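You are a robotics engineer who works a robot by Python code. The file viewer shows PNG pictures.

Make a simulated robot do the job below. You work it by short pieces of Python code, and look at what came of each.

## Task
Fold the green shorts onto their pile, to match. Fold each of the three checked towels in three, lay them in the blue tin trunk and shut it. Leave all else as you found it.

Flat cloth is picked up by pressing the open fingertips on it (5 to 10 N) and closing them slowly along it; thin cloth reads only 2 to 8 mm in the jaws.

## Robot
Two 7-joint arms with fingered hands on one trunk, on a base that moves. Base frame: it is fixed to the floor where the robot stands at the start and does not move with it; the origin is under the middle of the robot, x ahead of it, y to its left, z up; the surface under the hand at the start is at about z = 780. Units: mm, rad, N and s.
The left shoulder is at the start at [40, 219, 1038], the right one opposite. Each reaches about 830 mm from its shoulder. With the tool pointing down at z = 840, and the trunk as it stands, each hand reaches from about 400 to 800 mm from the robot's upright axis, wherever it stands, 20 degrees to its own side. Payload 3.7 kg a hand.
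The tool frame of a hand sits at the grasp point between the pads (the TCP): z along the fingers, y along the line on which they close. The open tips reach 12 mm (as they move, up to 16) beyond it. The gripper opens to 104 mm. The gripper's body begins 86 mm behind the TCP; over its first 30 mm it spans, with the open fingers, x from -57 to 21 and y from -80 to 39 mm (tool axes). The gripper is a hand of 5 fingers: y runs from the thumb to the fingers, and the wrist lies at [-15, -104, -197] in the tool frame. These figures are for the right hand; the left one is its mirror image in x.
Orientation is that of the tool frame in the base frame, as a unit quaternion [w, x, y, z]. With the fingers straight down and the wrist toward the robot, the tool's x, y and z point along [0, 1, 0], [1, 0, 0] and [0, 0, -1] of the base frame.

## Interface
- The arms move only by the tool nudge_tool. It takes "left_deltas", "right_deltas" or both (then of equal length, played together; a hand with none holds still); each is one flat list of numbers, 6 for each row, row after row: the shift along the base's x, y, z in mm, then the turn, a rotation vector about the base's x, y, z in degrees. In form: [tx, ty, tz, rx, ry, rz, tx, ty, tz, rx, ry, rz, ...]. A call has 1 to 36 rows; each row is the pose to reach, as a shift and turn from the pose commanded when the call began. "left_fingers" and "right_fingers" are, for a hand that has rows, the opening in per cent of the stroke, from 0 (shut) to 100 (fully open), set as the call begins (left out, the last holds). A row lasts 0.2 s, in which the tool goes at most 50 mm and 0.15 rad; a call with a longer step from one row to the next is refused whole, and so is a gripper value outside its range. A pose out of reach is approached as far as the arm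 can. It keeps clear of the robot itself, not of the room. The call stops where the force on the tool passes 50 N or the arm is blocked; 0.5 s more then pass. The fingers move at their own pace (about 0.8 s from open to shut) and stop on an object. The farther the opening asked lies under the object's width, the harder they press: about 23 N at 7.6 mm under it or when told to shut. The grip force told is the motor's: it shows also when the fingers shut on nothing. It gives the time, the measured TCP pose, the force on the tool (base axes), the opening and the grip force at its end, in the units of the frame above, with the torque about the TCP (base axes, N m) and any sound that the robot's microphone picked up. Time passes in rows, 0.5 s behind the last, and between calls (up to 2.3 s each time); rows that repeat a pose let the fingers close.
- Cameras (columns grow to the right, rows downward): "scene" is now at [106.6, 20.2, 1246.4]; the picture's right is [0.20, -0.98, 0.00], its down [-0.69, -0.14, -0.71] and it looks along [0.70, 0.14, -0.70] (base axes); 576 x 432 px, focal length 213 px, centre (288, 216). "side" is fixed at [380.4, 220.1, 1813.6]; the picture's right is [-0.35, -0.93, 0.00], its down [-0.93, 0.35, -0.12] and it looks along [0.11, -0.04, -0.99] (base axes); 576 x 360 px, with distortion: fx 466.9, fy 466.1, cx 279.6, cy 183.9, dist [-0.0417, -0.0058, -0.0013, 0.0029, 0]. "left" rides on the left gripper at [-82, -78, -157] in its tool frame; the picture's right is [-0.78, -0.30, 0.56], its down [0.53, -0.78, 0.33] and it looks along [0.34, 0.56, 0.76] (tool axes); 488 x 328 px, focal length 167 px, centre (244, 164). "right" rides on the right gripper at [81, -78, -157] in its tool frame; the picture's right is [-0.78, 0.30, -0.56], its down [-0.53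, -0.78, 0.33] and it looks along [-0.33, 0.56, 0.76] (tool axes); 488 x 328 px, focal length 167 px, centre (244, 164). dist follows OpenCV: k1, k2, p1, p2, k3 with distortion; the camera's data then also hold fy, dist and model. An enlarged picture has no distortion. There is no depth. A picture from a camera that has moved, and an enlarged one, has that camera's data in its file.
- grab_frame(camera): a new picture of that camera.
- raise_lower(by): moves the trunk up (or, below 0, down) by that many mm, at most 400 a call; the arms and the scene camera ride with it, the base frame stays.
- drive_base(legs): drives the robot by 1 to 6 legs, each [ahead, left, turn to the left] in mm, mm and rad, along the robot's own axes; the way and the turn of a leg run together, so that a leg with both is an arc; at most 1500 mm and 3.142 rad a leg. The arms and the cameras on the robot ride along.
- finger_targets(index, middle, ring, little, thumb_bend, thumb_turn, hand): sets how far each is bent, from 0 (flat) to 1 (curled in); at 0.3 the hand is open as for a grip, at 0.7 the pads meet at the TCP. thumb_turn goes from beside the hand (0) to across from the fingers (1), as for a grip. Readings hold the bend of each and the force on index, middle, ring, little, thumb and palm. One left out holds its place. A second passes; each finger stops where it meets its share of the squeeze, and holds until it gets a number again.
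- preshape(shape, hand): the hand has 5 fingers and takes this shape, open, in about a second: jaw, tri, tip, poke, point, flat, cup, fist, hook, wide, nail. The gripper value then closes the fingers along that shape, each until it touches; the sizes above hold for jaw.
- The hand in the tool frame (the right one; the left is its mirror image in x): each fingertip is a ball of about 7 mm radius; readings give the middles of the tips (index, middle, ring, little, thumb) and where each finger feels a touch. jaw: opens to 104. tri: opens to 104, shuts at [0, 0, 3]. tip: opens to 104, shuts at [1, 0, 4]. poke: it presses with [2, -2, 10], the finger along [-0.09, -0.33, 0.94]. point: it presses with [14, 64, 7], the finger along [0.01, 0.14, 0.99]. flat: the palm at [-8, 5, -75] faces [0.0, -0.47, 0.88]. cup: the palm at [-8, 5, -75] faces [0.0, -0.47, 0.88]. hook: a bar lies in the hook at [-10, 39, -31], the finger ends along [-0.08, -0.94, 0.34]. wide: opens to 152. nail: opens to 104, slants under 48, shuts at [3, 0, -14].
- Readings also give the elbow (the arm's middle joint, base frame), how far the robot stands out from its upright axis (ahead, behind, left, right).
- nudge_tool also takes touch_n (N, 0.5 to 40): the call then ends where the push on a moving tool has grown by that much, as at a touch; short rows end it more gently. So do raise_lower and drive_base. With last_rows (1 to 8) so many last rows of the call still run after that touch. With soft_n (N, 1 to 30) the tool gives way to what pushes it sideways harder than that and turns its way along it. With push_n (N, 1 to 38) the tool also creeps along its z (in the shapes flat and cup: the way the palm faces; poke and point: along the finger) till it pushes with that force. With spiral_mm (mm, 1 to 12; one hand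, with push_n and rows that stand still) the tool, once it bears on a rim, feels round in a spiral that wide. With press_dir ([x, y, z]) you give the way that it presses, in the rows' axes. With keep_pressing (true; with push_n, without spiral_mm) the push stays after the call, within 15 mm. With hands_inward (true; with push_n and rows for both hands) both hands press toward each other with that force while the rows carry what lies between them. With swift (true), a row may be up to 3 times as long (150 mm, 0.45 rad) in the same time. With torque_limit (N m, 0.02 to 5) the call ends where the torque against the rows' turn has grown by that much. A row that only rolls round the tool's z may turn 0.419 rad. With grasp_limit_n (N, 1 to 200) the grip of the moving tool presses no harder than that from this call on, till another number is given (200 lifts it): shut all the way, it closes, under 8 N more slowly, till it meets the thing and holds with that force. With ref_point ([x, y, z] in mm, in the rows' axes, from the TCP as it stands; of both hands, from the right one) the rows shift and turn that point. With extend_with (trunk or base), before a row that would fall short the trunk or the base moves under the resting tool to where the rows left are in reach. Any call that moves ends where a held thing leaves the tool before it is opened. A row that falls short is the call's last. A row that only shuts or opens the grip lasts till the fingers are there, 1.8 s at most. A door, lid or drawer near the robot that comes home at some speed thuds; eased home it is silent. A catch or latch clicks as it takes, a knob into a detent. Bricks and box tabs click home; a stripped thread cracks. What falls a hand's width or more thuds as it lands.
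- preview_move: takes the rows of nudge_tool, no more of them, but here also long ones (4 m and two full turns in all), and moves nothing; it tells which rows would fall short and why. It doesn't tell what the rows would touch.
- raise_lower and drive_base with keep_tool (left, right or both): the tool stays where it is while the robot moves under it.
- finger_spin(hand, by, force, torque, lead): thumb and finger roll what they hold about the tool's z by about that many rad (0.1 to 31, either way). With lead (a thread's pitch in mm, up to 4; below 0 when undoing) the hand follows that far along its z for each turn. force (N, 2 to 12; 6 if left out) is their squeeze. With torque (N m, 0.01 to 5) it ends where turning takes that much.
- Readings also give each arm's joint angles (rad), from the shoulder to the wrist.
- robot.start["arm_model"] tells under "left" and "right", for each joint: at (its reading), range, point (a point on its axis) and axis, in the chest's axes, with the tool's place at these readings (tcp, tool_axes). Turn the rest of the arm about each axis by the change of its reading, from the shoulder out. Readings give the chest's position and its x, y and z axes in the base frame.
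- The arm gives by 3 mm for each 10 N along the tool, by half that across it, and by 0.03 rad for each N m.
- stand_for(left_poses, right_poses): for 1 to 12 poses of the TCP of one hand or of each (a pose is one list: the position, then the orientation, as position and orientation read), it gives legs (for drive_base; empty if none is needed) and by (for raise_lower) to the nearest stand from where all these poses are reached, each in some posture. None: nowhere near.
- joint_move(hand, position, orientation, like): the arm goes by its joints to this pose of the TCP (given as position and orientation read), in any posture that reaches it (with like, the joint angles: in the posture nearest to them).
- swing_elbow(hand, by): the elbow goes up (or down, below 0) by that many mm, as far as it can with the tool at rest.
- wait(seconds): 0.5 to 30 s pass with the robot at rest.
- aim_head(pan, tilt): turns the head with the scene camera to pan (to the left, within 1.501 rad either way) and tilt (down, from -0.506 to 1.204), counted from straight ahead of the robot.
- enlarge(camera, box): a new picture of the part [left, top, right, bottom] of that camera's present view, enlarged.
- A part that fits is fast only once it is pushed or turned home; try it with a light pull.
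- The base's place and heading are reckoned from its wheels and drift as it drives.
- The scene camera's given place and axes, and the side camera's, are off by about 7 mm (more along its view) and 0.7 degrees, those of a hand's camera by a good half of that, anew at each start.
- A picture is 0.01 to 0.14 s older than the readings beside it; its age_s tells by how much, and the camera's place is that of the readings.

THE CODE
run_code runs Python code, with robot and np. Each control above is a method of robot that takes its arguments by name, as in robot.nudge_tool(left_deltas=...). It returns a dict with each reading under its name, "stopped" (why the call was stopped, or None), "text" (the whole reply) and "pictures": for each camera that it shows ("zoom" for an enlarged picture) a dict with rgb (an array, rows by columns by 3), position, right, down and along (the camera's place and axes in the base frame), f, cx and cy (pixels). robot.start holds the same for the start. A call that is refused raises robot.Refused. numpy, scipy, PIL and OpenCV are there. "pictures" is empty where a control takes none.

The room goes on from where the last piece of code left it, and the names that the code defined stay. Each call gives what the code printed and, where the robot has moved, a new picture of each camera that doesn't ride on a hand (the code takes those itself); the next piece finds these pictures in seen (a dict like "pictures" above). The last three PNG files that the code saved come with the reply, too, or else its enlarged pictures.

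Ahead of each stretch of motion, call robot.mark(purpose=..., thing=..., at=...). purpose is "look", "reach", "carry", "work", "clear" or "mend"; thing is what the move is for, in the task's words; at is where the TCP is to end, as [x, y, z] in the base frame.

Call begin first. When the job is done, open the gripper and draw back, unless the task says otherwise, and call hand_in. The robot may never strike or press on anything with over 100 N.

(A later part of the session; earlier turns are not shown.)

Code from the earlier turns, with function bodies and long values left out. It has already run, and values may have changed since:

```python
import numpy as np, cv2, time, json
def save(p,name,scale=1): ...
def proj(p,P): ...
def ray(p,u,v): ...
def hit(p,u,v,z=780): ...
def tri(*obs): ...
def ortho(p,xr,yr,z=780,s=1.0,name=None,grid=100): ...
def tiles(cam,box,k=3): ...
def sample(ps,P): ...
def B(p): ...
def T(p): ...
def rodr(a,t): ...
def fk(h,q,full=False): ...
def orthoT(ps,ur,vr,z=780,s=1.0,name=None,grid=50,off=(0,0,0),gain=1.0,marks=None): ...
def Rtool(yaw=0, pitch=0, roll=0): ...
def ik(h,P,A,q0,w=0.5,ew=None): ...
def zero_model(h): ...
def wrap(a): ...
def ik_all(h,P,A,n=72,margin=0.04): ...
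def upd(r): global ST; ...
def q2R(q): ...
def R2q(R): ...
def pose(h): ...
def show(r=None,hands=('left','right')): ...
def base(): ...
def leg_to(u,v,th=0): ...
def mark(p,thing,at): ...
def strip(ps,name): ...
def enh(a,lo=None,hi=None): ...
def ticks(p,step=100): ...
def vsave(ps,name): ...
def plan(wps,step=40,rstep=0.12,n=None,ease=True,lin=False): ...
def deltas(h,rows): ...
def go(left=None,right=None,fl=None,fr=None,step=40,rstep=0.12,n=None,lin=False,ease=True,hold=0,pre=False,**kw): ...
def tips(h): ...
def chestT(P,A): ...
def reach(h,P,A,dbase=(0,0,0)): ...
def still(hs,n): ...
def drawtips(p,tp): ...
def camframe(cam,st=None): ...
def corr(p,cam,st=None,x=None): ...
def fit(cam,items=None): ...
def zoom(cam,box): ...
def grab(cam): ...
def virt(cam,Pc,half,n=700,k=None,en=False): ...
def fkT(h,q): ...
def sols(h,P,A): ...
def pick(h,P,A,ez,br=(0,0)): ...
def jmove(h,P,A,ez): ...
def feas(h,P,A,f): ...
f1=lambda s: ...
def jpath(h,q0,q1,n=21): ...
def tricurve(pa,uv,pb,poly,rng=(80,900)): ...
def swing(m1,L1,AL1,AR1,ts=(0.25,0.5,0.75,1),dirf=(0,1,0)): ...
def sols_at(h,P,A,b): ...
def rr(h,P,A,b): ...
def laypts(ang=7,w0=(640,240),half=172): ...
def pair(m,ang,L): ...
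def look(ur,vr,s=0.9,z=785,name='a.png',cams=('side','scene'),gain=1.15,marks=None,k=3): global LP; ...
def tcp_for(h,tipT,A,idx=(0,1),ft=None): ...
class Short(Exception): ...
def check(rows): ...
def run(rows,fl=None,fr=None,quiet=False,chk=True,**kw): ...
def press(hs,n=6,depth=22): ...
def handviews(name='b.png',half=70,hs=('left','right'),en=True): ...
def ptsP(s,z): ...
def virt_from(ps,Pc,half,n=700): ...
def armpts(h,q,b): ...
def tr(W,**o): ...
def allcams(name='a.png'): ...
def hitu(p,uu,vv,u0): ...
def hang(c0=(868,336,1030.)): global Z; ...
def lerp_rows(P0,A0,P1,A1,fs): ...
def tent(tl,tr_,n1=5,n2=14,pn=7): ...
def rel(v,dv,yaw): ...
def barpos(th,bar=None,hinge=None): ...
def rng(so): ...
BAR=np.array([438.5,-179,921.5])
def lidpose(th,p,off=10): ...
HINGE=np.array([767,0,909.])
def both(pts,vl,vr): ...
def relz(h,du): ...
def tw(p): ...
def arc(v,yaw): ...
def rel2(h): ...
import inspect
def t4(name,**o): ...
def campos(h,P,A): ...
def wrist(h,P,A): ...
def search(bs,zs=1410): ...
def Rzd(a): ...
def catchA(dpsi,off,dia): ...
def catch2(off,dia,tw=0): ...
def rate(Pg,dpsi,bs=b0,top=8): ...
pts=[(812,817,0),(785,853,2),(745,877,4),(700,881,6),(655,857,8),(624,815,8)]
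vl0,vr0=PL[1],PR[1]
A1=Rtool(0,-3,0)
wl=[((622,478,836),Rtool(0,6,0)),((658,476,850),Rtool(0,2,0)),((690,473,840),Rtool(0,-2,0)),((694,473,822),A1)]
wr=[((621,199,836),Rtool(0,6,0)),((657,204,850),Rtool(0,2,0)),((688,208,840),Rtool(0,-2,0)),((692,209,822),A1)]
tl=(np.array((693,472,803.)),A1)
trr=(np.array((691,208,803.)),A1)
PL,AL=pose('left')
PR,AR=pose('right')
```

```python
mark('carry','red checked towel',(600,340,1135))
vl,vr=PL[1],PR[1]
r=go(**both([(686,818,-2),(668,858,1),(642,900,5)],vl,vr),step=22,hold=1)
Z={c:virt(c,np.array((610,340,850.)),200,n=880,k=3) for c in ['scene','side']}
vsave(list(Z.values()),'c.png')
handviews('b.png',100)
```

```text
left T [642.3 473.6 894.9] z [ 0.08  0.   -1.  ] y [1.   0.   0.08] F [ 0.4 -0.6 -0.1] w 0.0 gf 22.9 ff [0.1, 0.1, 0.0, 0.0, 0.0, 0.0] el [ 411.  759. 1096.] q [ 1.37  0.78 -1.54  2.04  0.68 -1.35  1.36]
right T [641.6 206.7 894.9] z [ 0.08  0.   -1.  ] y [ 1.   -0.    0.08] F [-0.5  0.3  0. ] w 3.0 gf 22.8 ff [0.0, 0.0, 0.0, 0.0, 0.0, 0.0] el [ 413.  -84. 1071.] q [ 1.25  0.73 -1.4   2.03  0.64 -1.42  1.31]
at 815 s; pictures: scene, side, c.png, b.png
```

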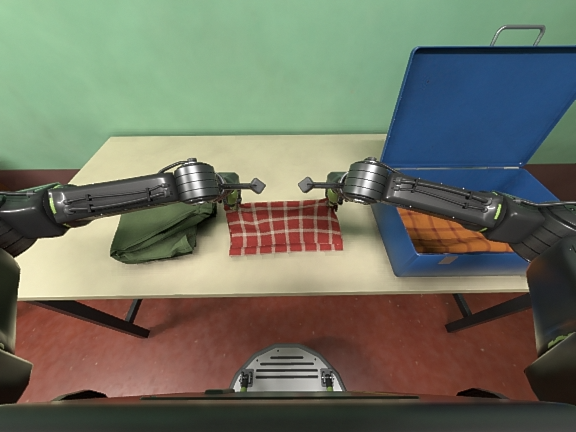

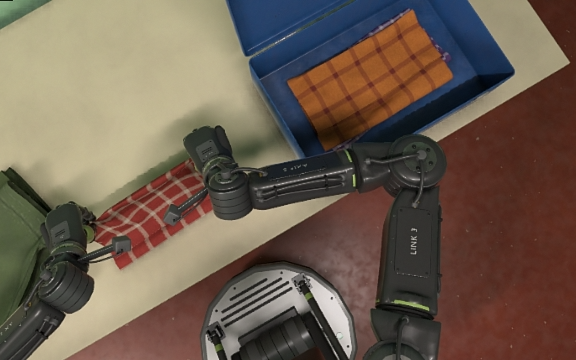

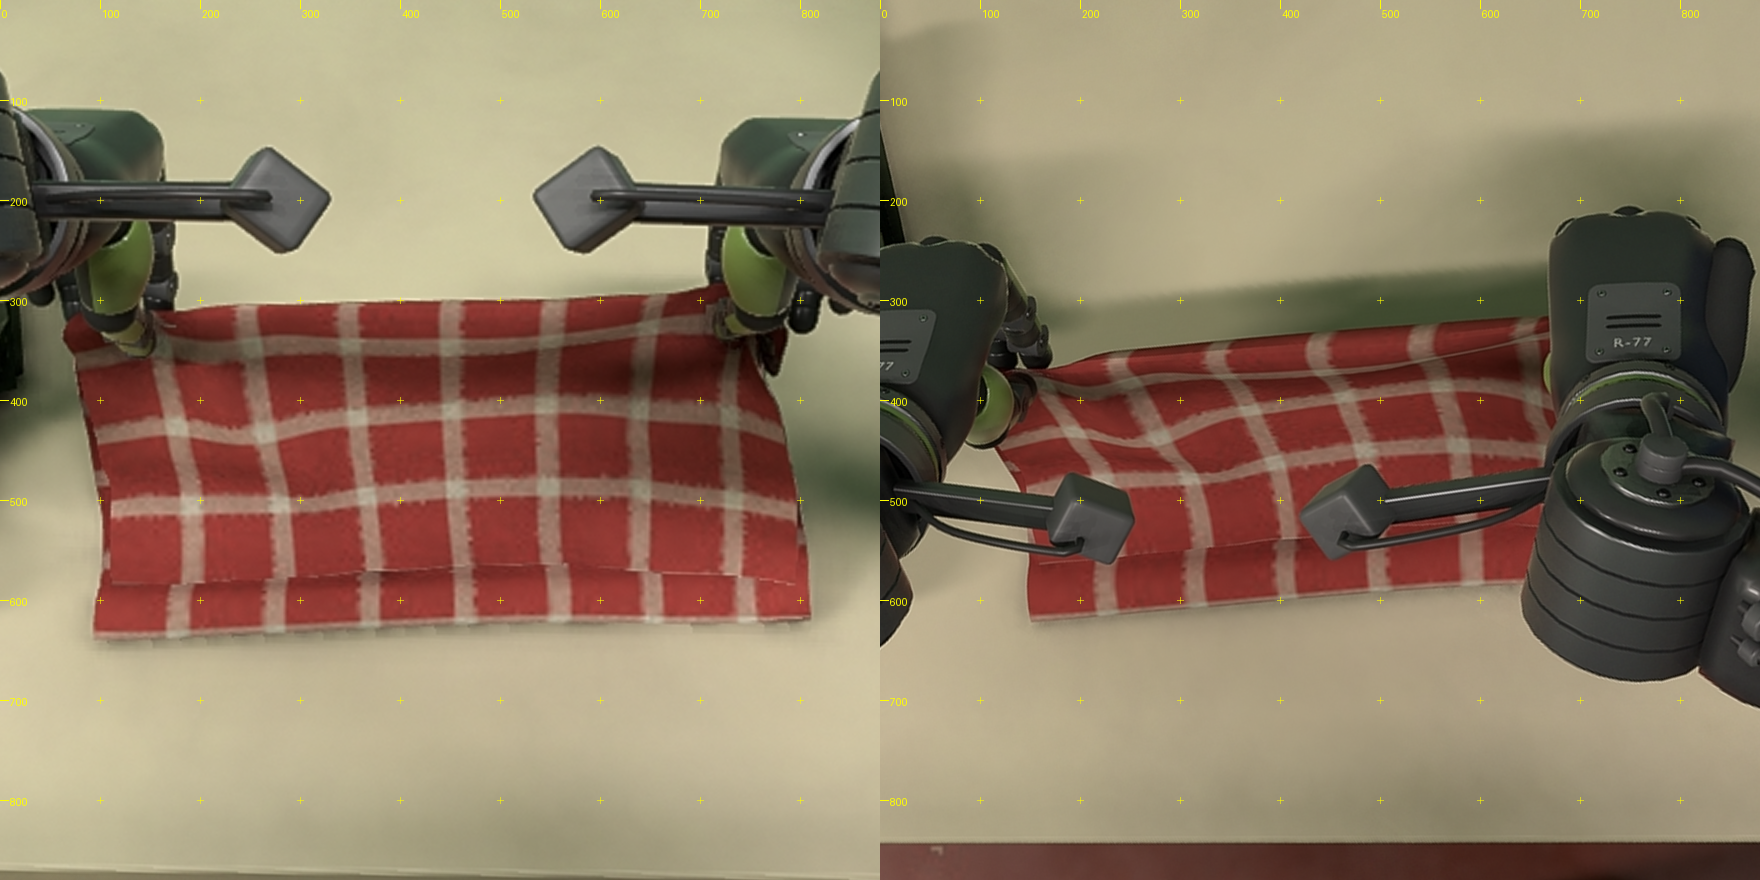

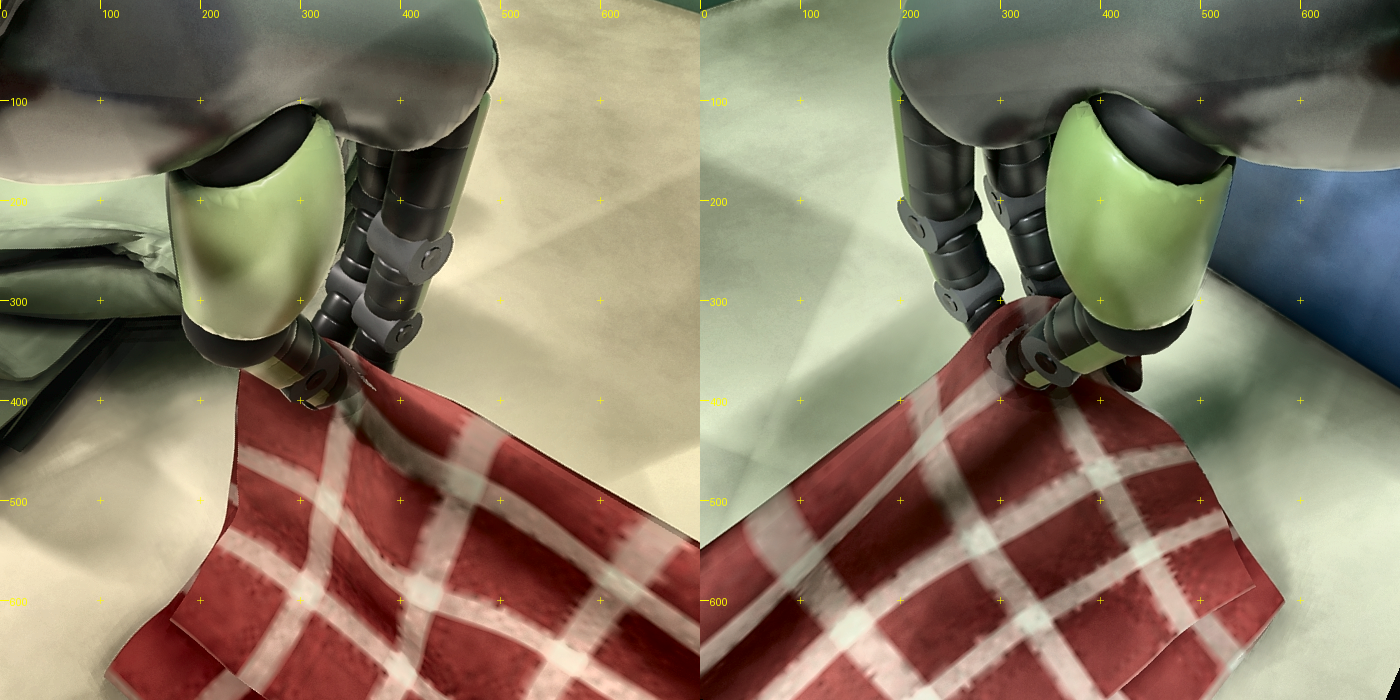

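```python
r=go(**both([(612,945,9),(602,1010,13),(615,1080,16),(632,1135,18)],vl,vr),step=26,hold=2)
Z={c:virt(c,np.array((632,340,1050.)),220,n=880,k=2) for c in ['scene','side']}
vsave(list(Z.values()),'c.png')
handviews('b.png',120)
```

```text
left T [ 630.2  469.  1136.3] z [ 0.31  0.   -0.95] y [0.95 0.   0.31] F [-0.3  0.7  0.8] w 0.0 gf 23.4 ff [0.0, 0.0, 0.0, 0.0, 0.1, 0.1] el [ 411.  757. 1203.] q [ 1.78  0.77 -1.27  2.13  1.   -1.63  1.26]
right T [ 633.1  210.  1133.9] z [ 0.31 -0.01 -0.95] y [ 0.95 -0.    0.31] F [0.4 0.2 0.2] w 3.0 gf 22.9 ff [0.0, 0.1, 0.0, 0.0, 0.1, 0.0] el [ 431.  -71. 1178.] q [ 1.66  0.69 -1.14  2.11  0.92 -1.73  1.22]
at 818 s; pictures: scene, side, c.png, b.png
```

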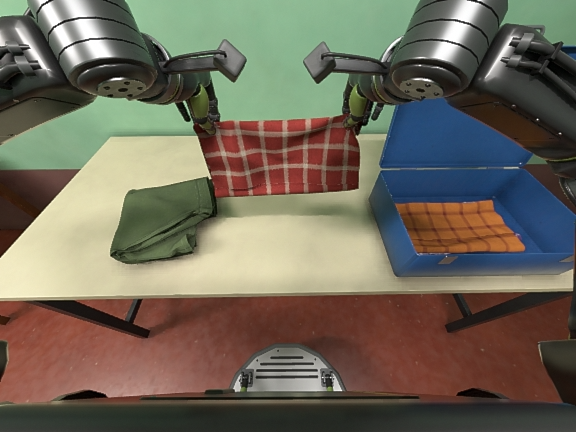

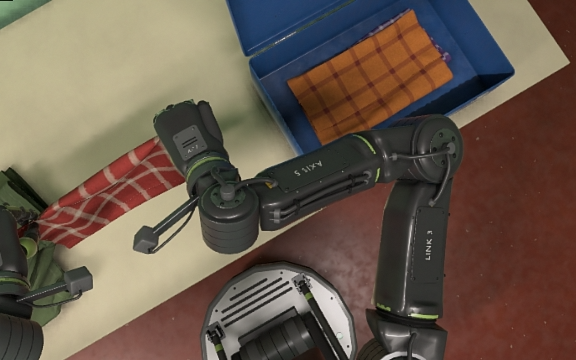

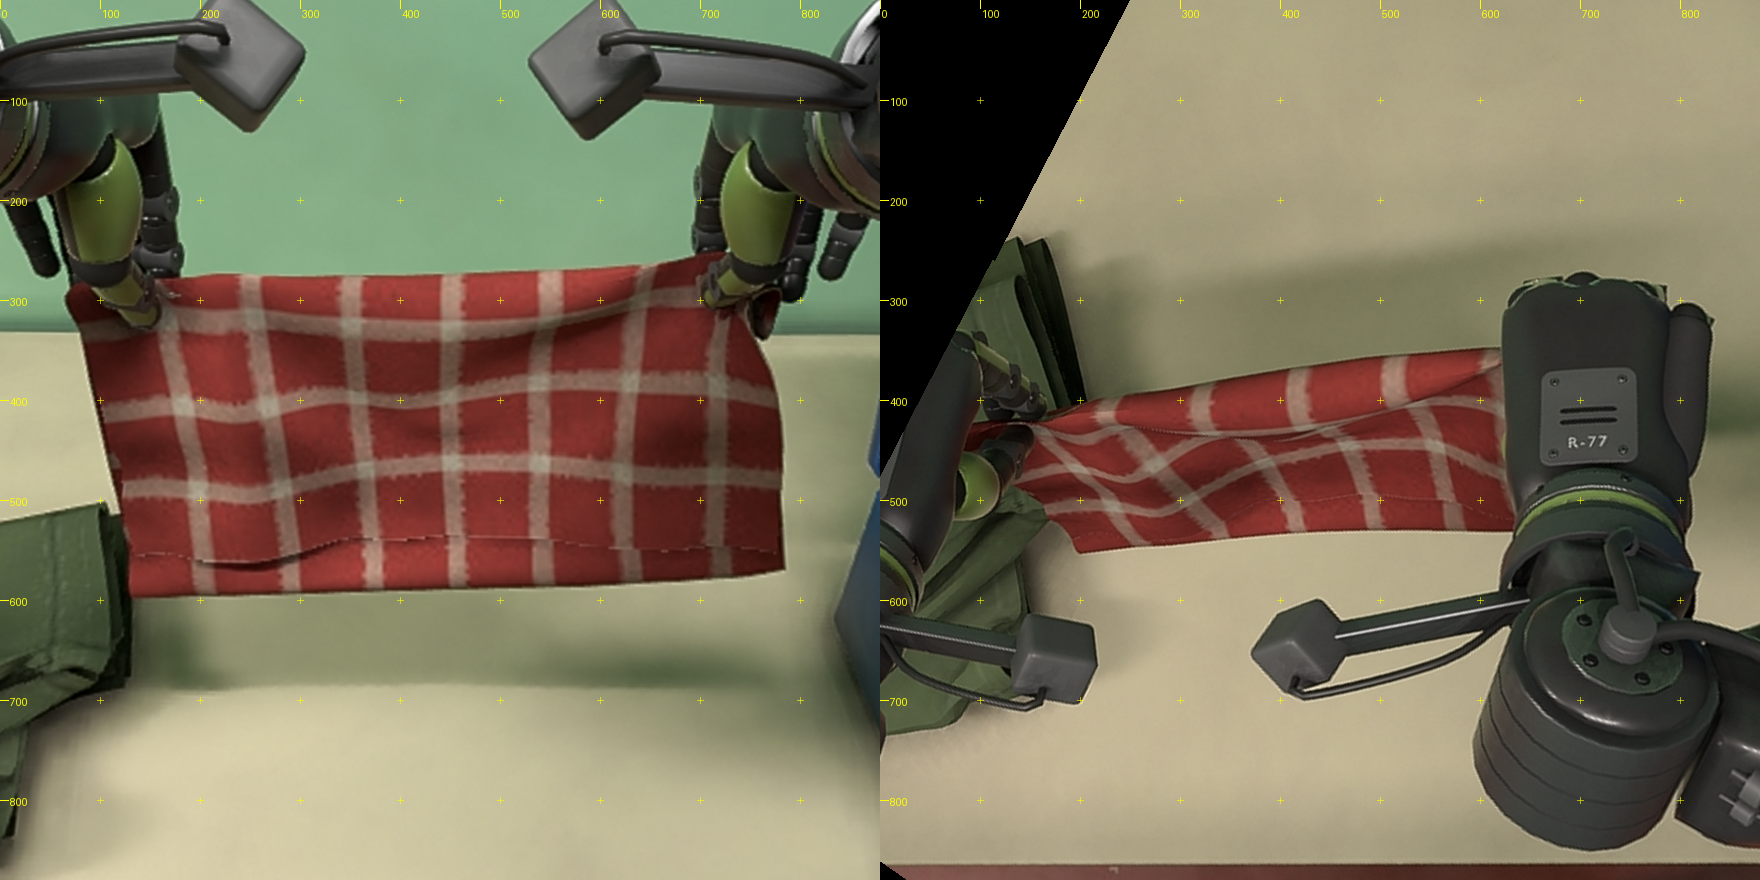

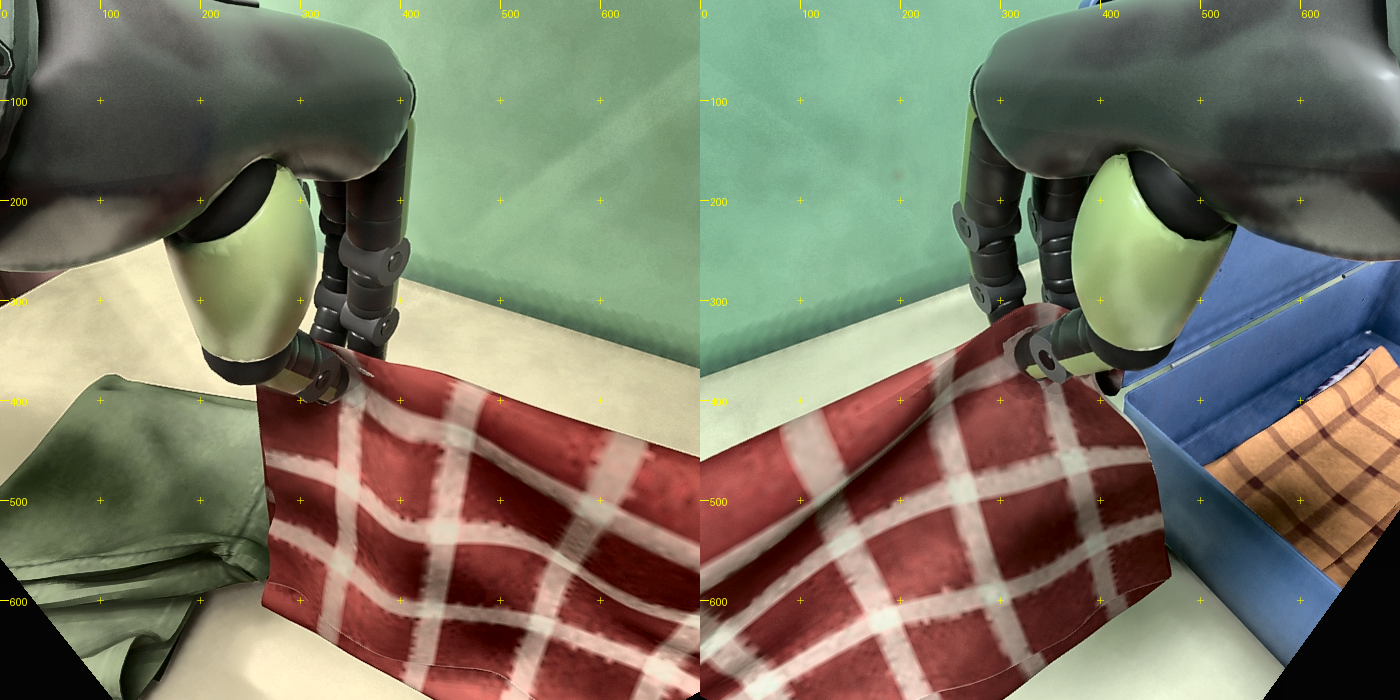

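```python
mark('carry','red checked towel',(700,-190,835))
r=upd(robot.drive_base(legs=[leg_to(98,-190)]));print(r['stopped'],base());show()
look((430,800),(-450,80),s=1.6,z=910,cams=('side','scene'))
look((430,800),(-450,80),s=1.6,z=802,cams=('side',),name='b.png')
```

```text
None (array([  95. , -189.4]), -0.013, 1146.0)
left T [ 591.7  -57.8 1135. ] z [ 0.31 -0.   -0.95] y [ 0.95 -0.01  0.31] F [-0.6 -0.5  0.2] w 0.0 gf 23.0 ff [0.1, 0.0, 0.0, 0.1, 0.0, 0.0] el [ 373.  234. 1200.] q [ 1.78  0.77 -1.27  2.13  0.99 -1.63  1.26]
right T [ 589.7 -318.8 1134. ] z [ 0.31 -0.01 -0.95] y [ 0.95 -0.01  0.31] F [-0.1 -0.3  0.6] w 2.8 gf 23.3 ff [0.1, 0.0, 0.1, 0.0, 0.1, 0.0] el [ 387. -600. 1180.] q [ 1.66  0.69 -1.14  2.11  0.92 -1.73  1.22]
at 822 s; pictures: scene, side, a.png, b.png
```

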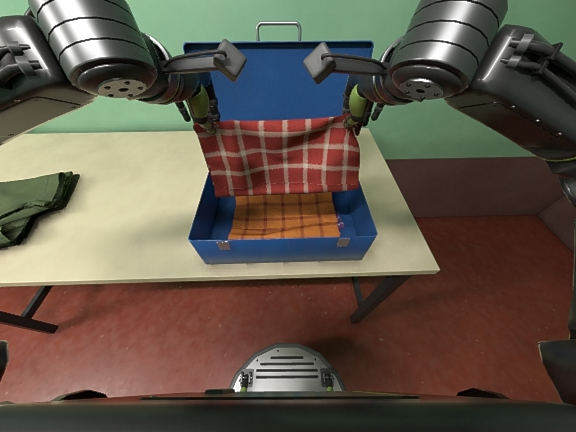

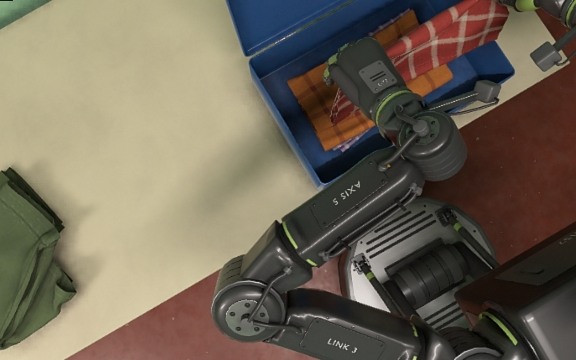

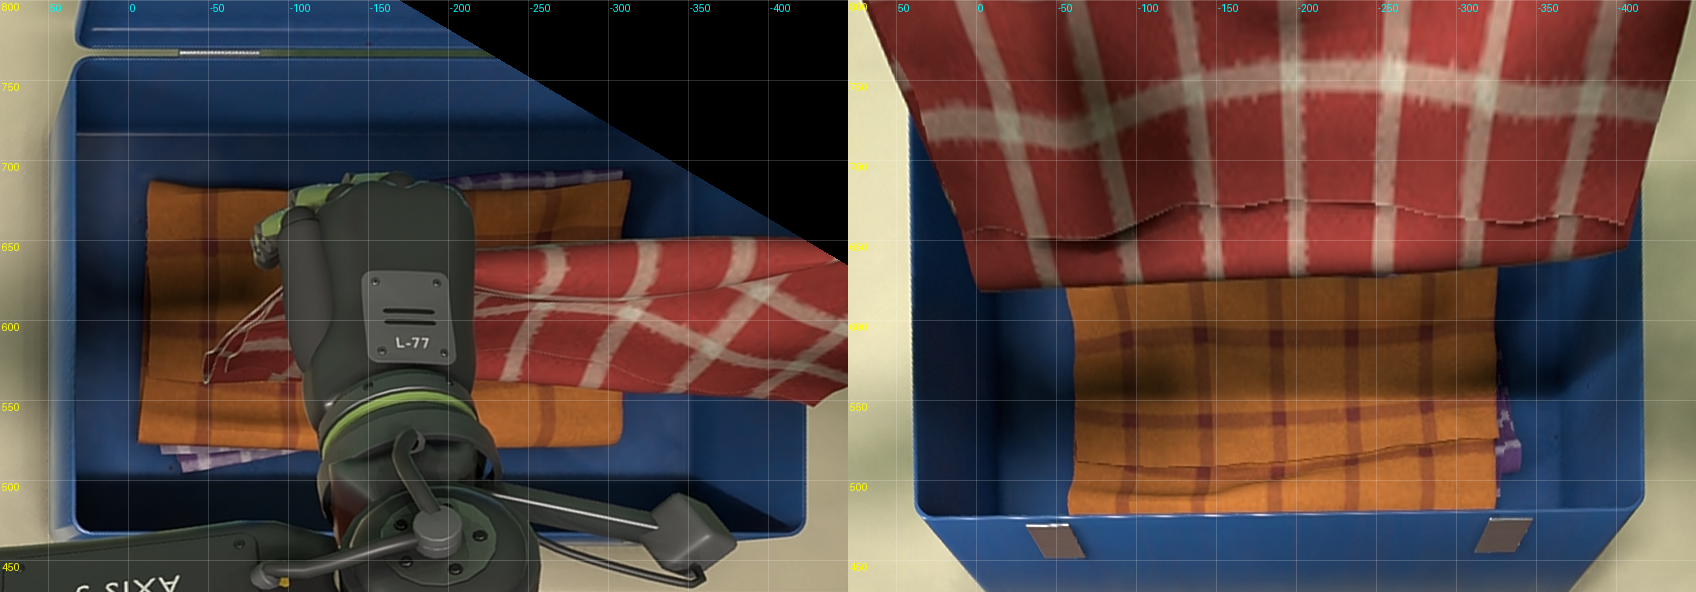

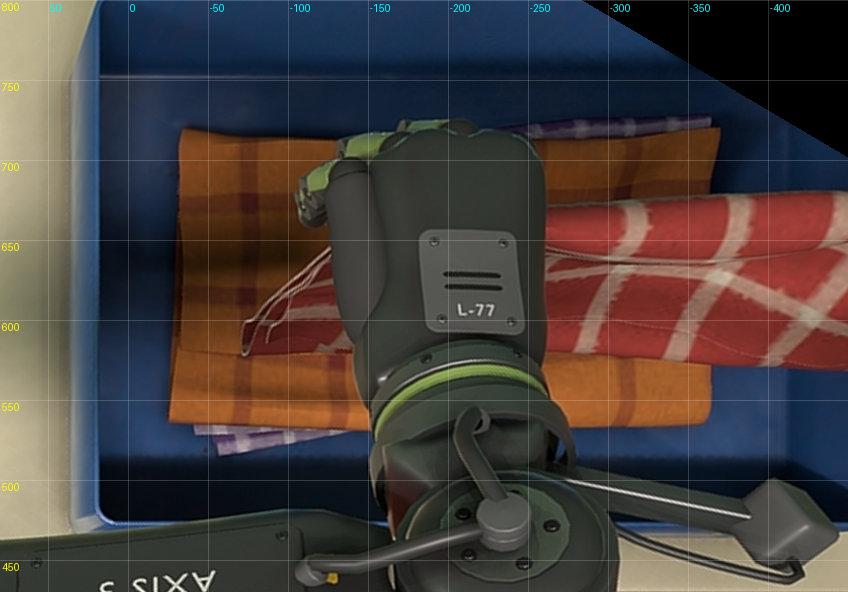

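```python
vl,vr=-59,-320
r=go(**both([(585,1105,11),(556,1045,3),(543,994,-3)],vl,vr),hold=2)
Z={c:virt(c,np.array((560,-190,880.)),230,n=880,k=2) for c in ['scene','side']}
vsave(list(Z.values()),'c.png')
```

```text
left T [541.3 -60.5 993.5] z [-0.05  0.   -1.  ] y [ 1.    0.   -0.05] F [-0.1  0.5 -0.1] w 0.0 gf 22.8 ff [0.0, 0.0, 0.1, 0.0, 0.0, 0.1] el [ 379.  238. 1149.] q [ 1.57  0.78 -1.38  2.17  1.09 -1.61  1.35]
right T [ 542.  -321.2  993.1] z [-0.05  0.   -1.  ] y [ 1.    0.   -0.05] F [ 0.5 -0.2 -0.6] w 2.8 gf 22.2 ff [0.1, 0.0, 0.1, 0.0, 0.0, 0.1] el [ 379. -612. 1118.] q [ 1.43  0.73 -1.22  2.15  1.03 -1.7   1.27]
at 824 s; pictures: scene, side, c.png
```

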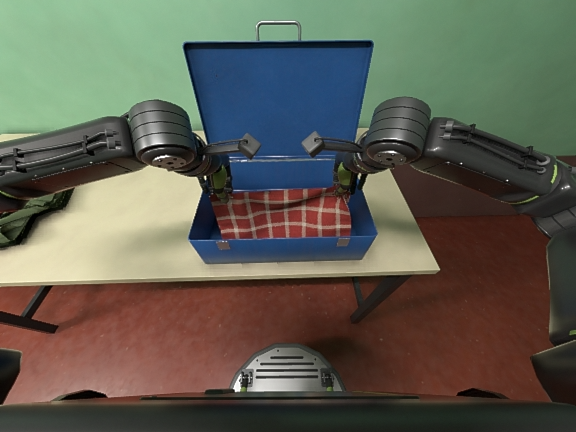

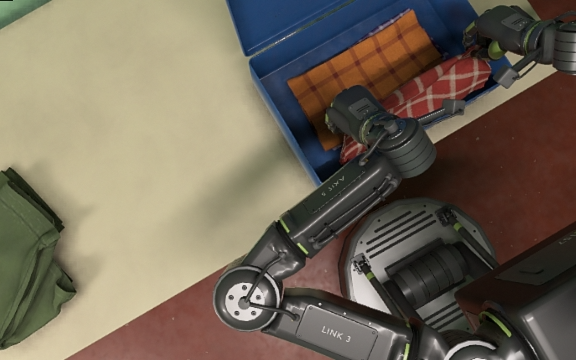

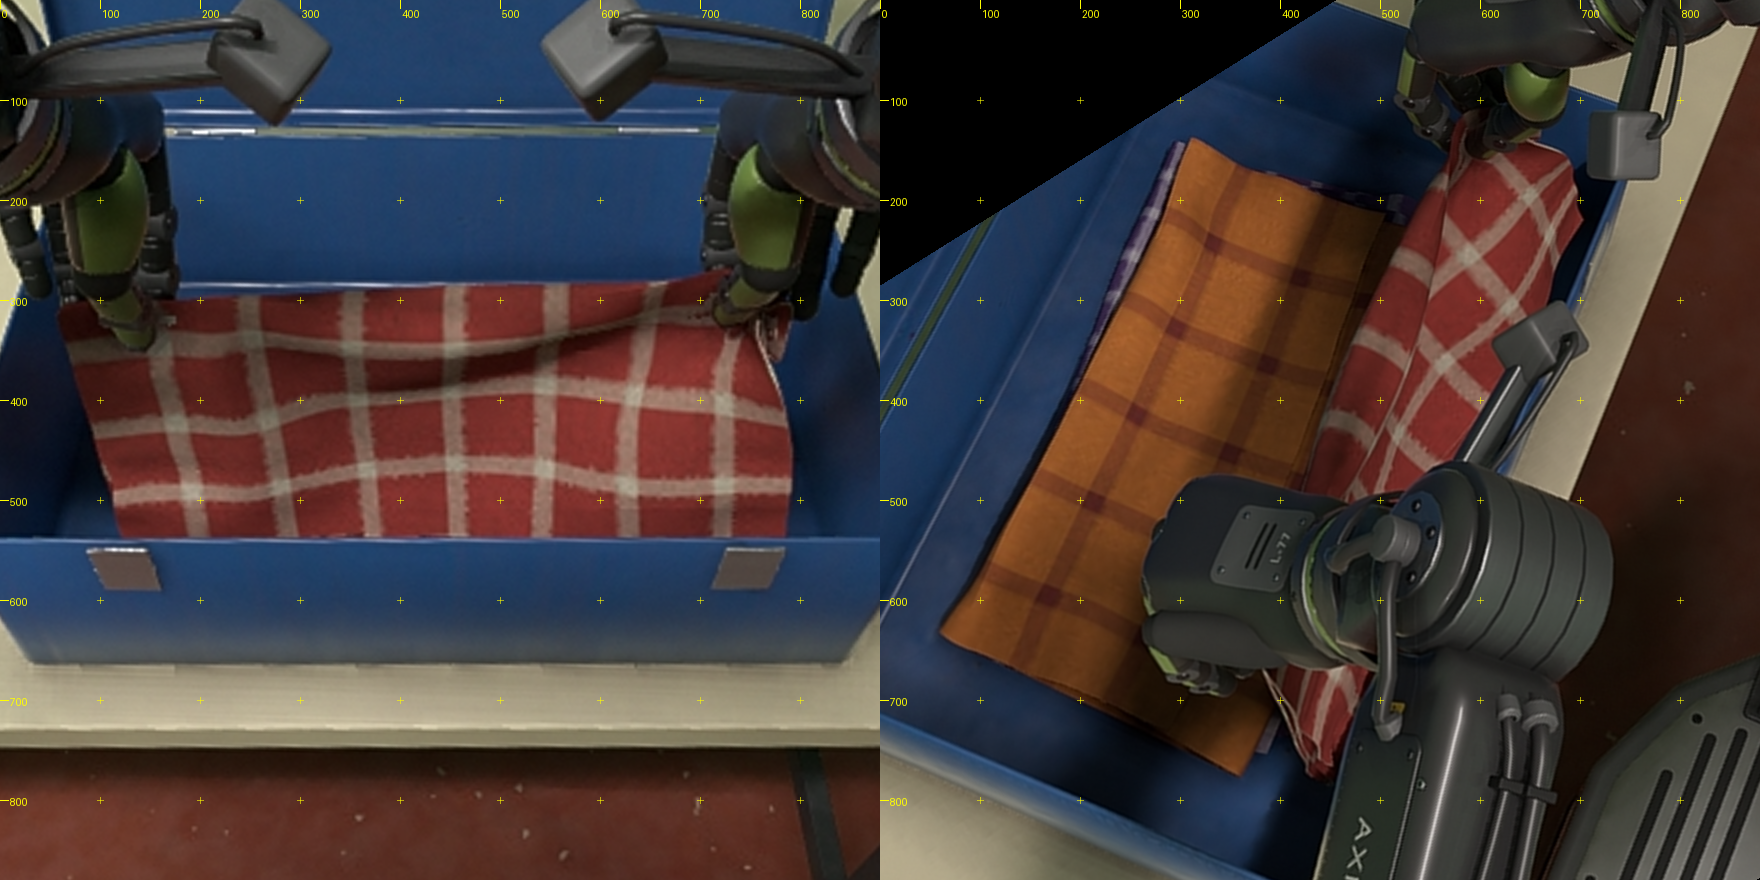

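```python
look((450,760),(-430,60),s=1.8,z=830,cams=('side',),name='a.png',k=4)
look((450,760),(-430,60),s=1.8,z=830,cams=('left','right'),name='b.png')
```

```text
at 824 s; pictures: a.png, b.png
```

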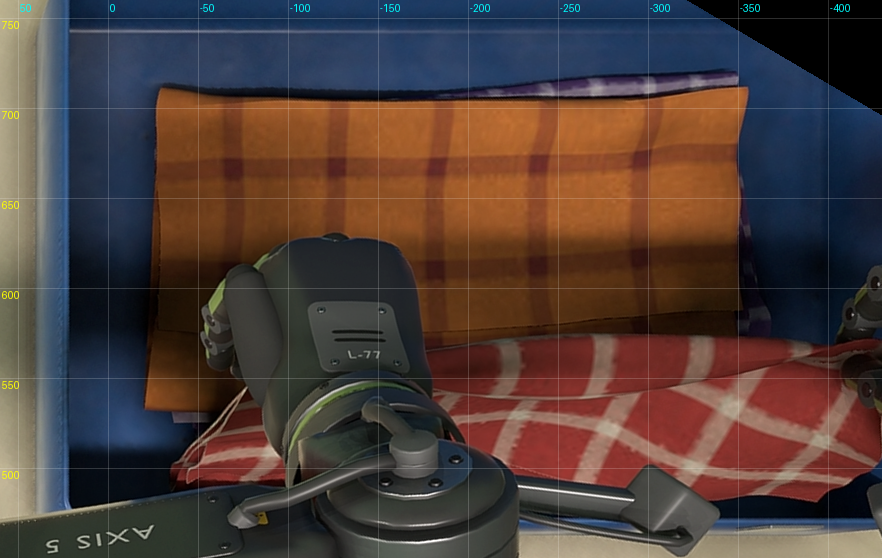

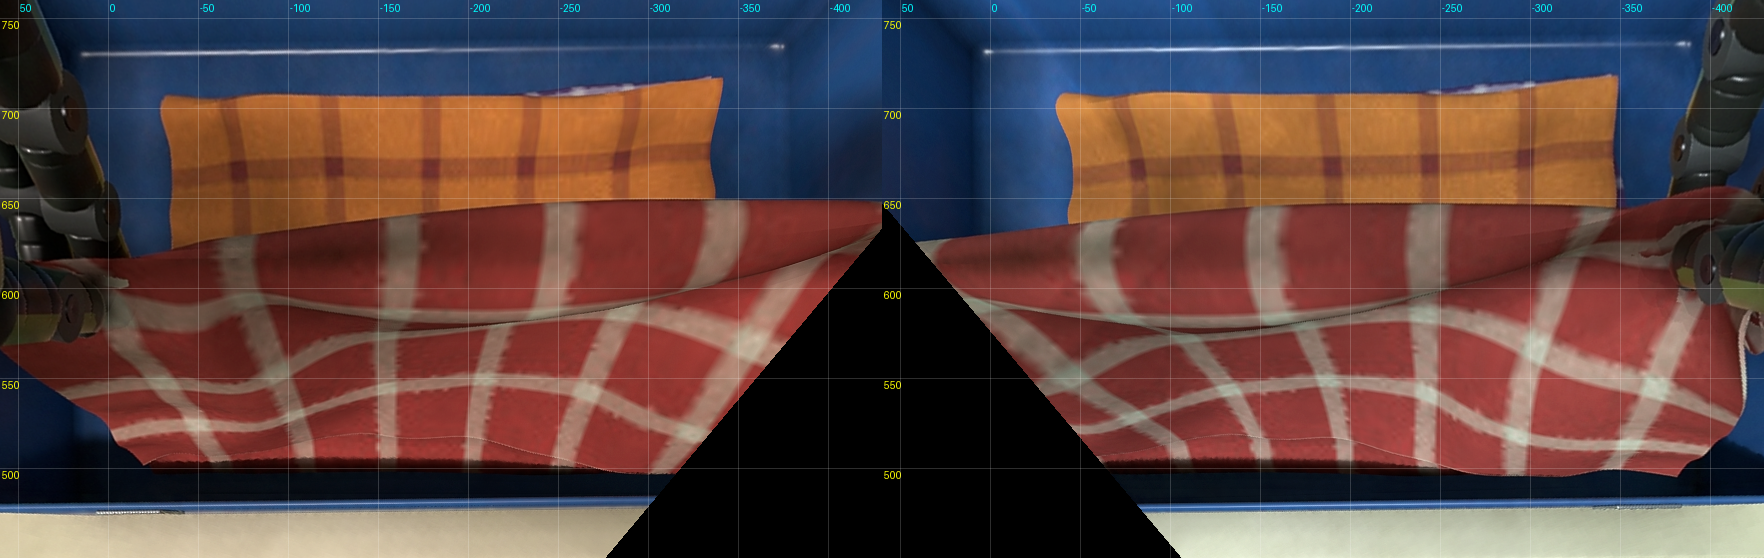

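```python
r=go(**both([(574,982,-3),(603,950,-2),(640,910,0),(679,863,2),(701,833,3)],vl,vr),step=20,hold=2)
look((450,790),(-430,60),s=1.7,z=810,cams=('side','scene'),name='a.png')
look((450,790),(-430,60),s=1.7,z=810,cams=('left','right'),name='b.png')
```

```text
left T [699.6 -59.1 834.2] z [ 0.05  0.   -1.  ] y [ 1.   -0.01  0.05] F [-0.3 -0.2 -0.4] w 0.0 gf 23.0 ff [0.1, 0.1, 0.1, 0.0, 0.1, 0.1] el [ 403.  183. 1067.] q [ 1.28  0.59 -1.52  1.54  0.69 -1.1   1.16]
right T [ 702.5 -321.7  832.6] z [ 0.05 -0.01 -1.  ] y [1.   0.   0.05] F [ 0.2 -0.   0.5] w 2.8 gf 22.8 ff [0.0, 0.0, 0.0, 0.0, 0.0, 0.1] el [ 393. -558. 1043.] q [ 1.18  0.54 -1.38  1.51  0.63 -1.15  1.07]
at 827 s; pictures: scene, side, a.png, b.png
```

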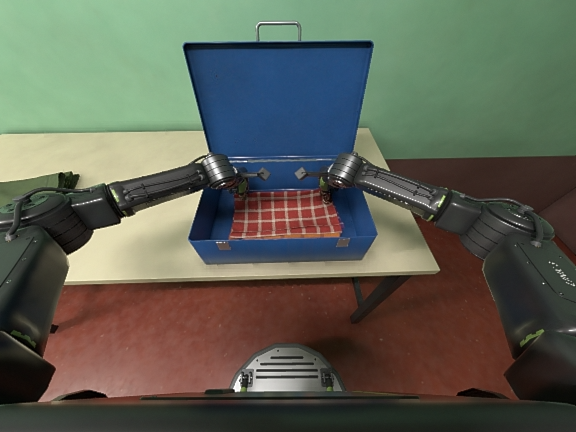

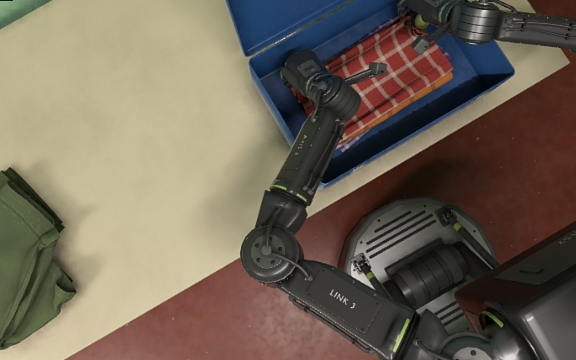

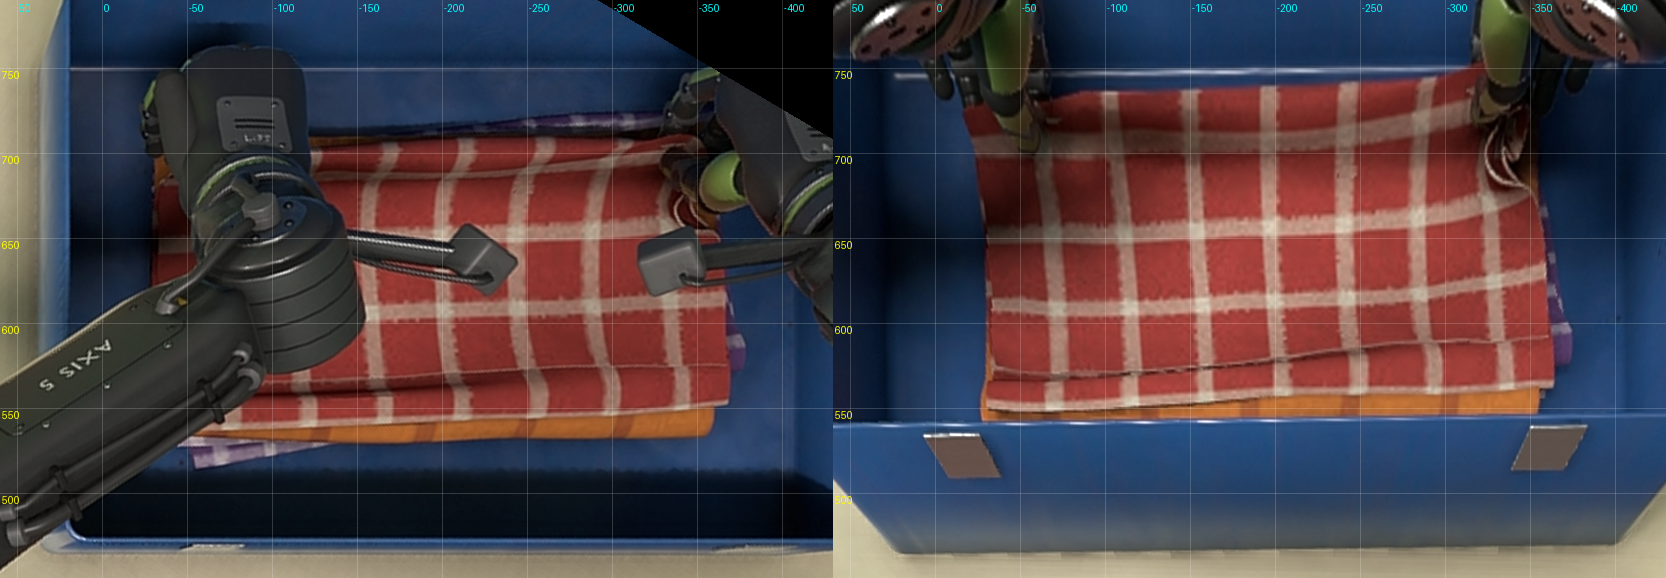

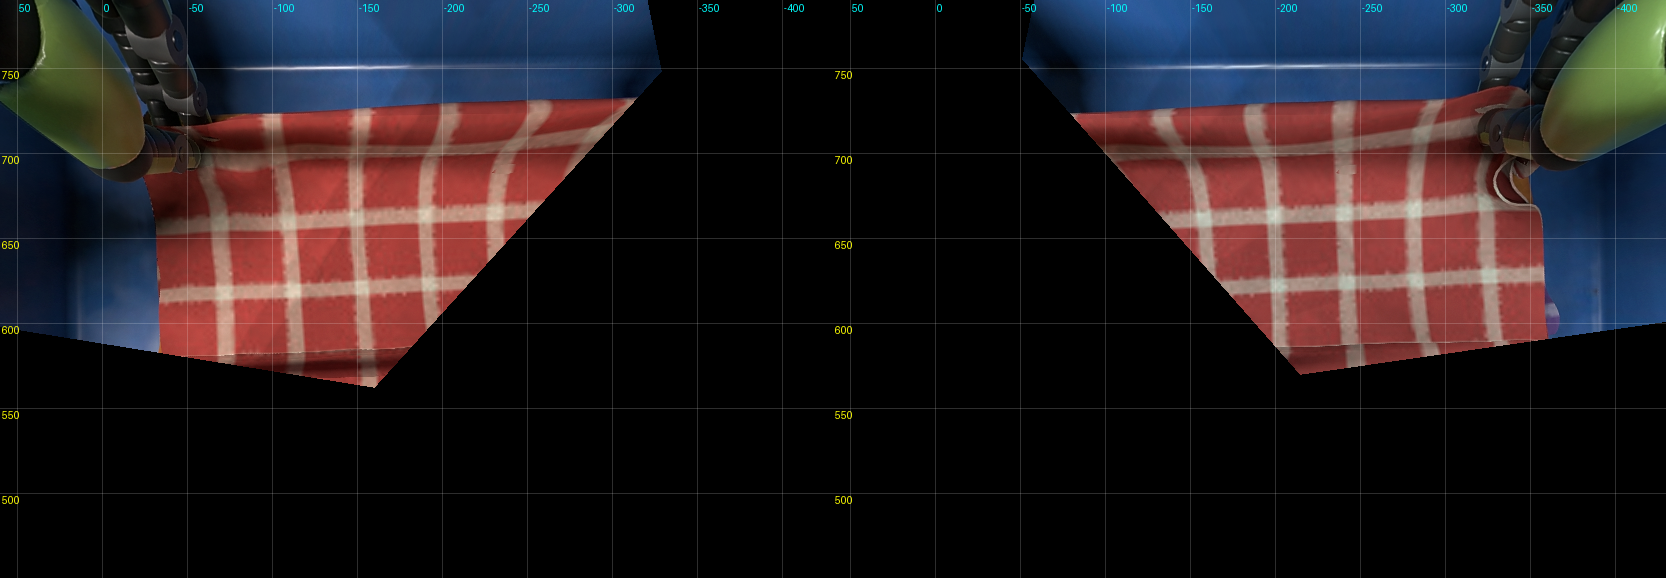

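```python
mark('clear','red checked towel',(666,-190,1012))
r=run({'left':relz('left',6),'right':relz('right',9)},fl=30,fr=30)
look((450,790),(-430,60),s=1.7,z=810,cams=('left','right'))
look((450,790),(-430,60),s=1.7,z=810,cams=('side','scene'),name='b.png')
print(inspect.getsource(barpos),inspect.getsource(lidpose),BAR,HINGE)
```

```text
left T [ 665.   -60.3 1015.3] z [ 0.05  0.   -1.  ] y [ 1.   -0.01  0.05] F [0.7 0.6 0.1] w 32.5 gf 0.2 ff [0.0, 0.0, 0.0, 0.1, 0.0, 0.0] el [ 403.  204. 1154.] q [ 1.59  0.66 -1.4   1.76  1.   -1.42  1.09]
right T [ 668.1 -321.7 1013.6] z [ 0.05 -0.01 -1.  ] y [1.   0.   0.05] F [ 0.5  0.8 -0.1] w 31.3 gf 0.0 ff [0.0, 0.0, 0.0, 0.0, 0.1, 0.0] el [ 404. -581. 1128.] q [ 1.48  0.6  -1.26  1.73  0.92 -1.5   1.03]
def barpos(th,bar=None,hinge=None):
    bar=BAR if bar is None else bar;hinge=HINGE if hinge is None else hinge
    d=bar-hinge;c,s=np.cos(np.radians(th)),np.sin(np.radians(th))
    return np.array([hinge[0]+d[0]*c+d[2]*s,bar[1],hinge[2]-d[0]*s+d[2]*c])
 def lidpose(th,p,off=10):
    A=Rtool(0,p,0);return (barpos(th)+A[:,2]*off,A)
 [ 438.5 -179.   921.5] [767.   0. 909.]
at 829 s; pictures: scene, side, a.png, b.png
```

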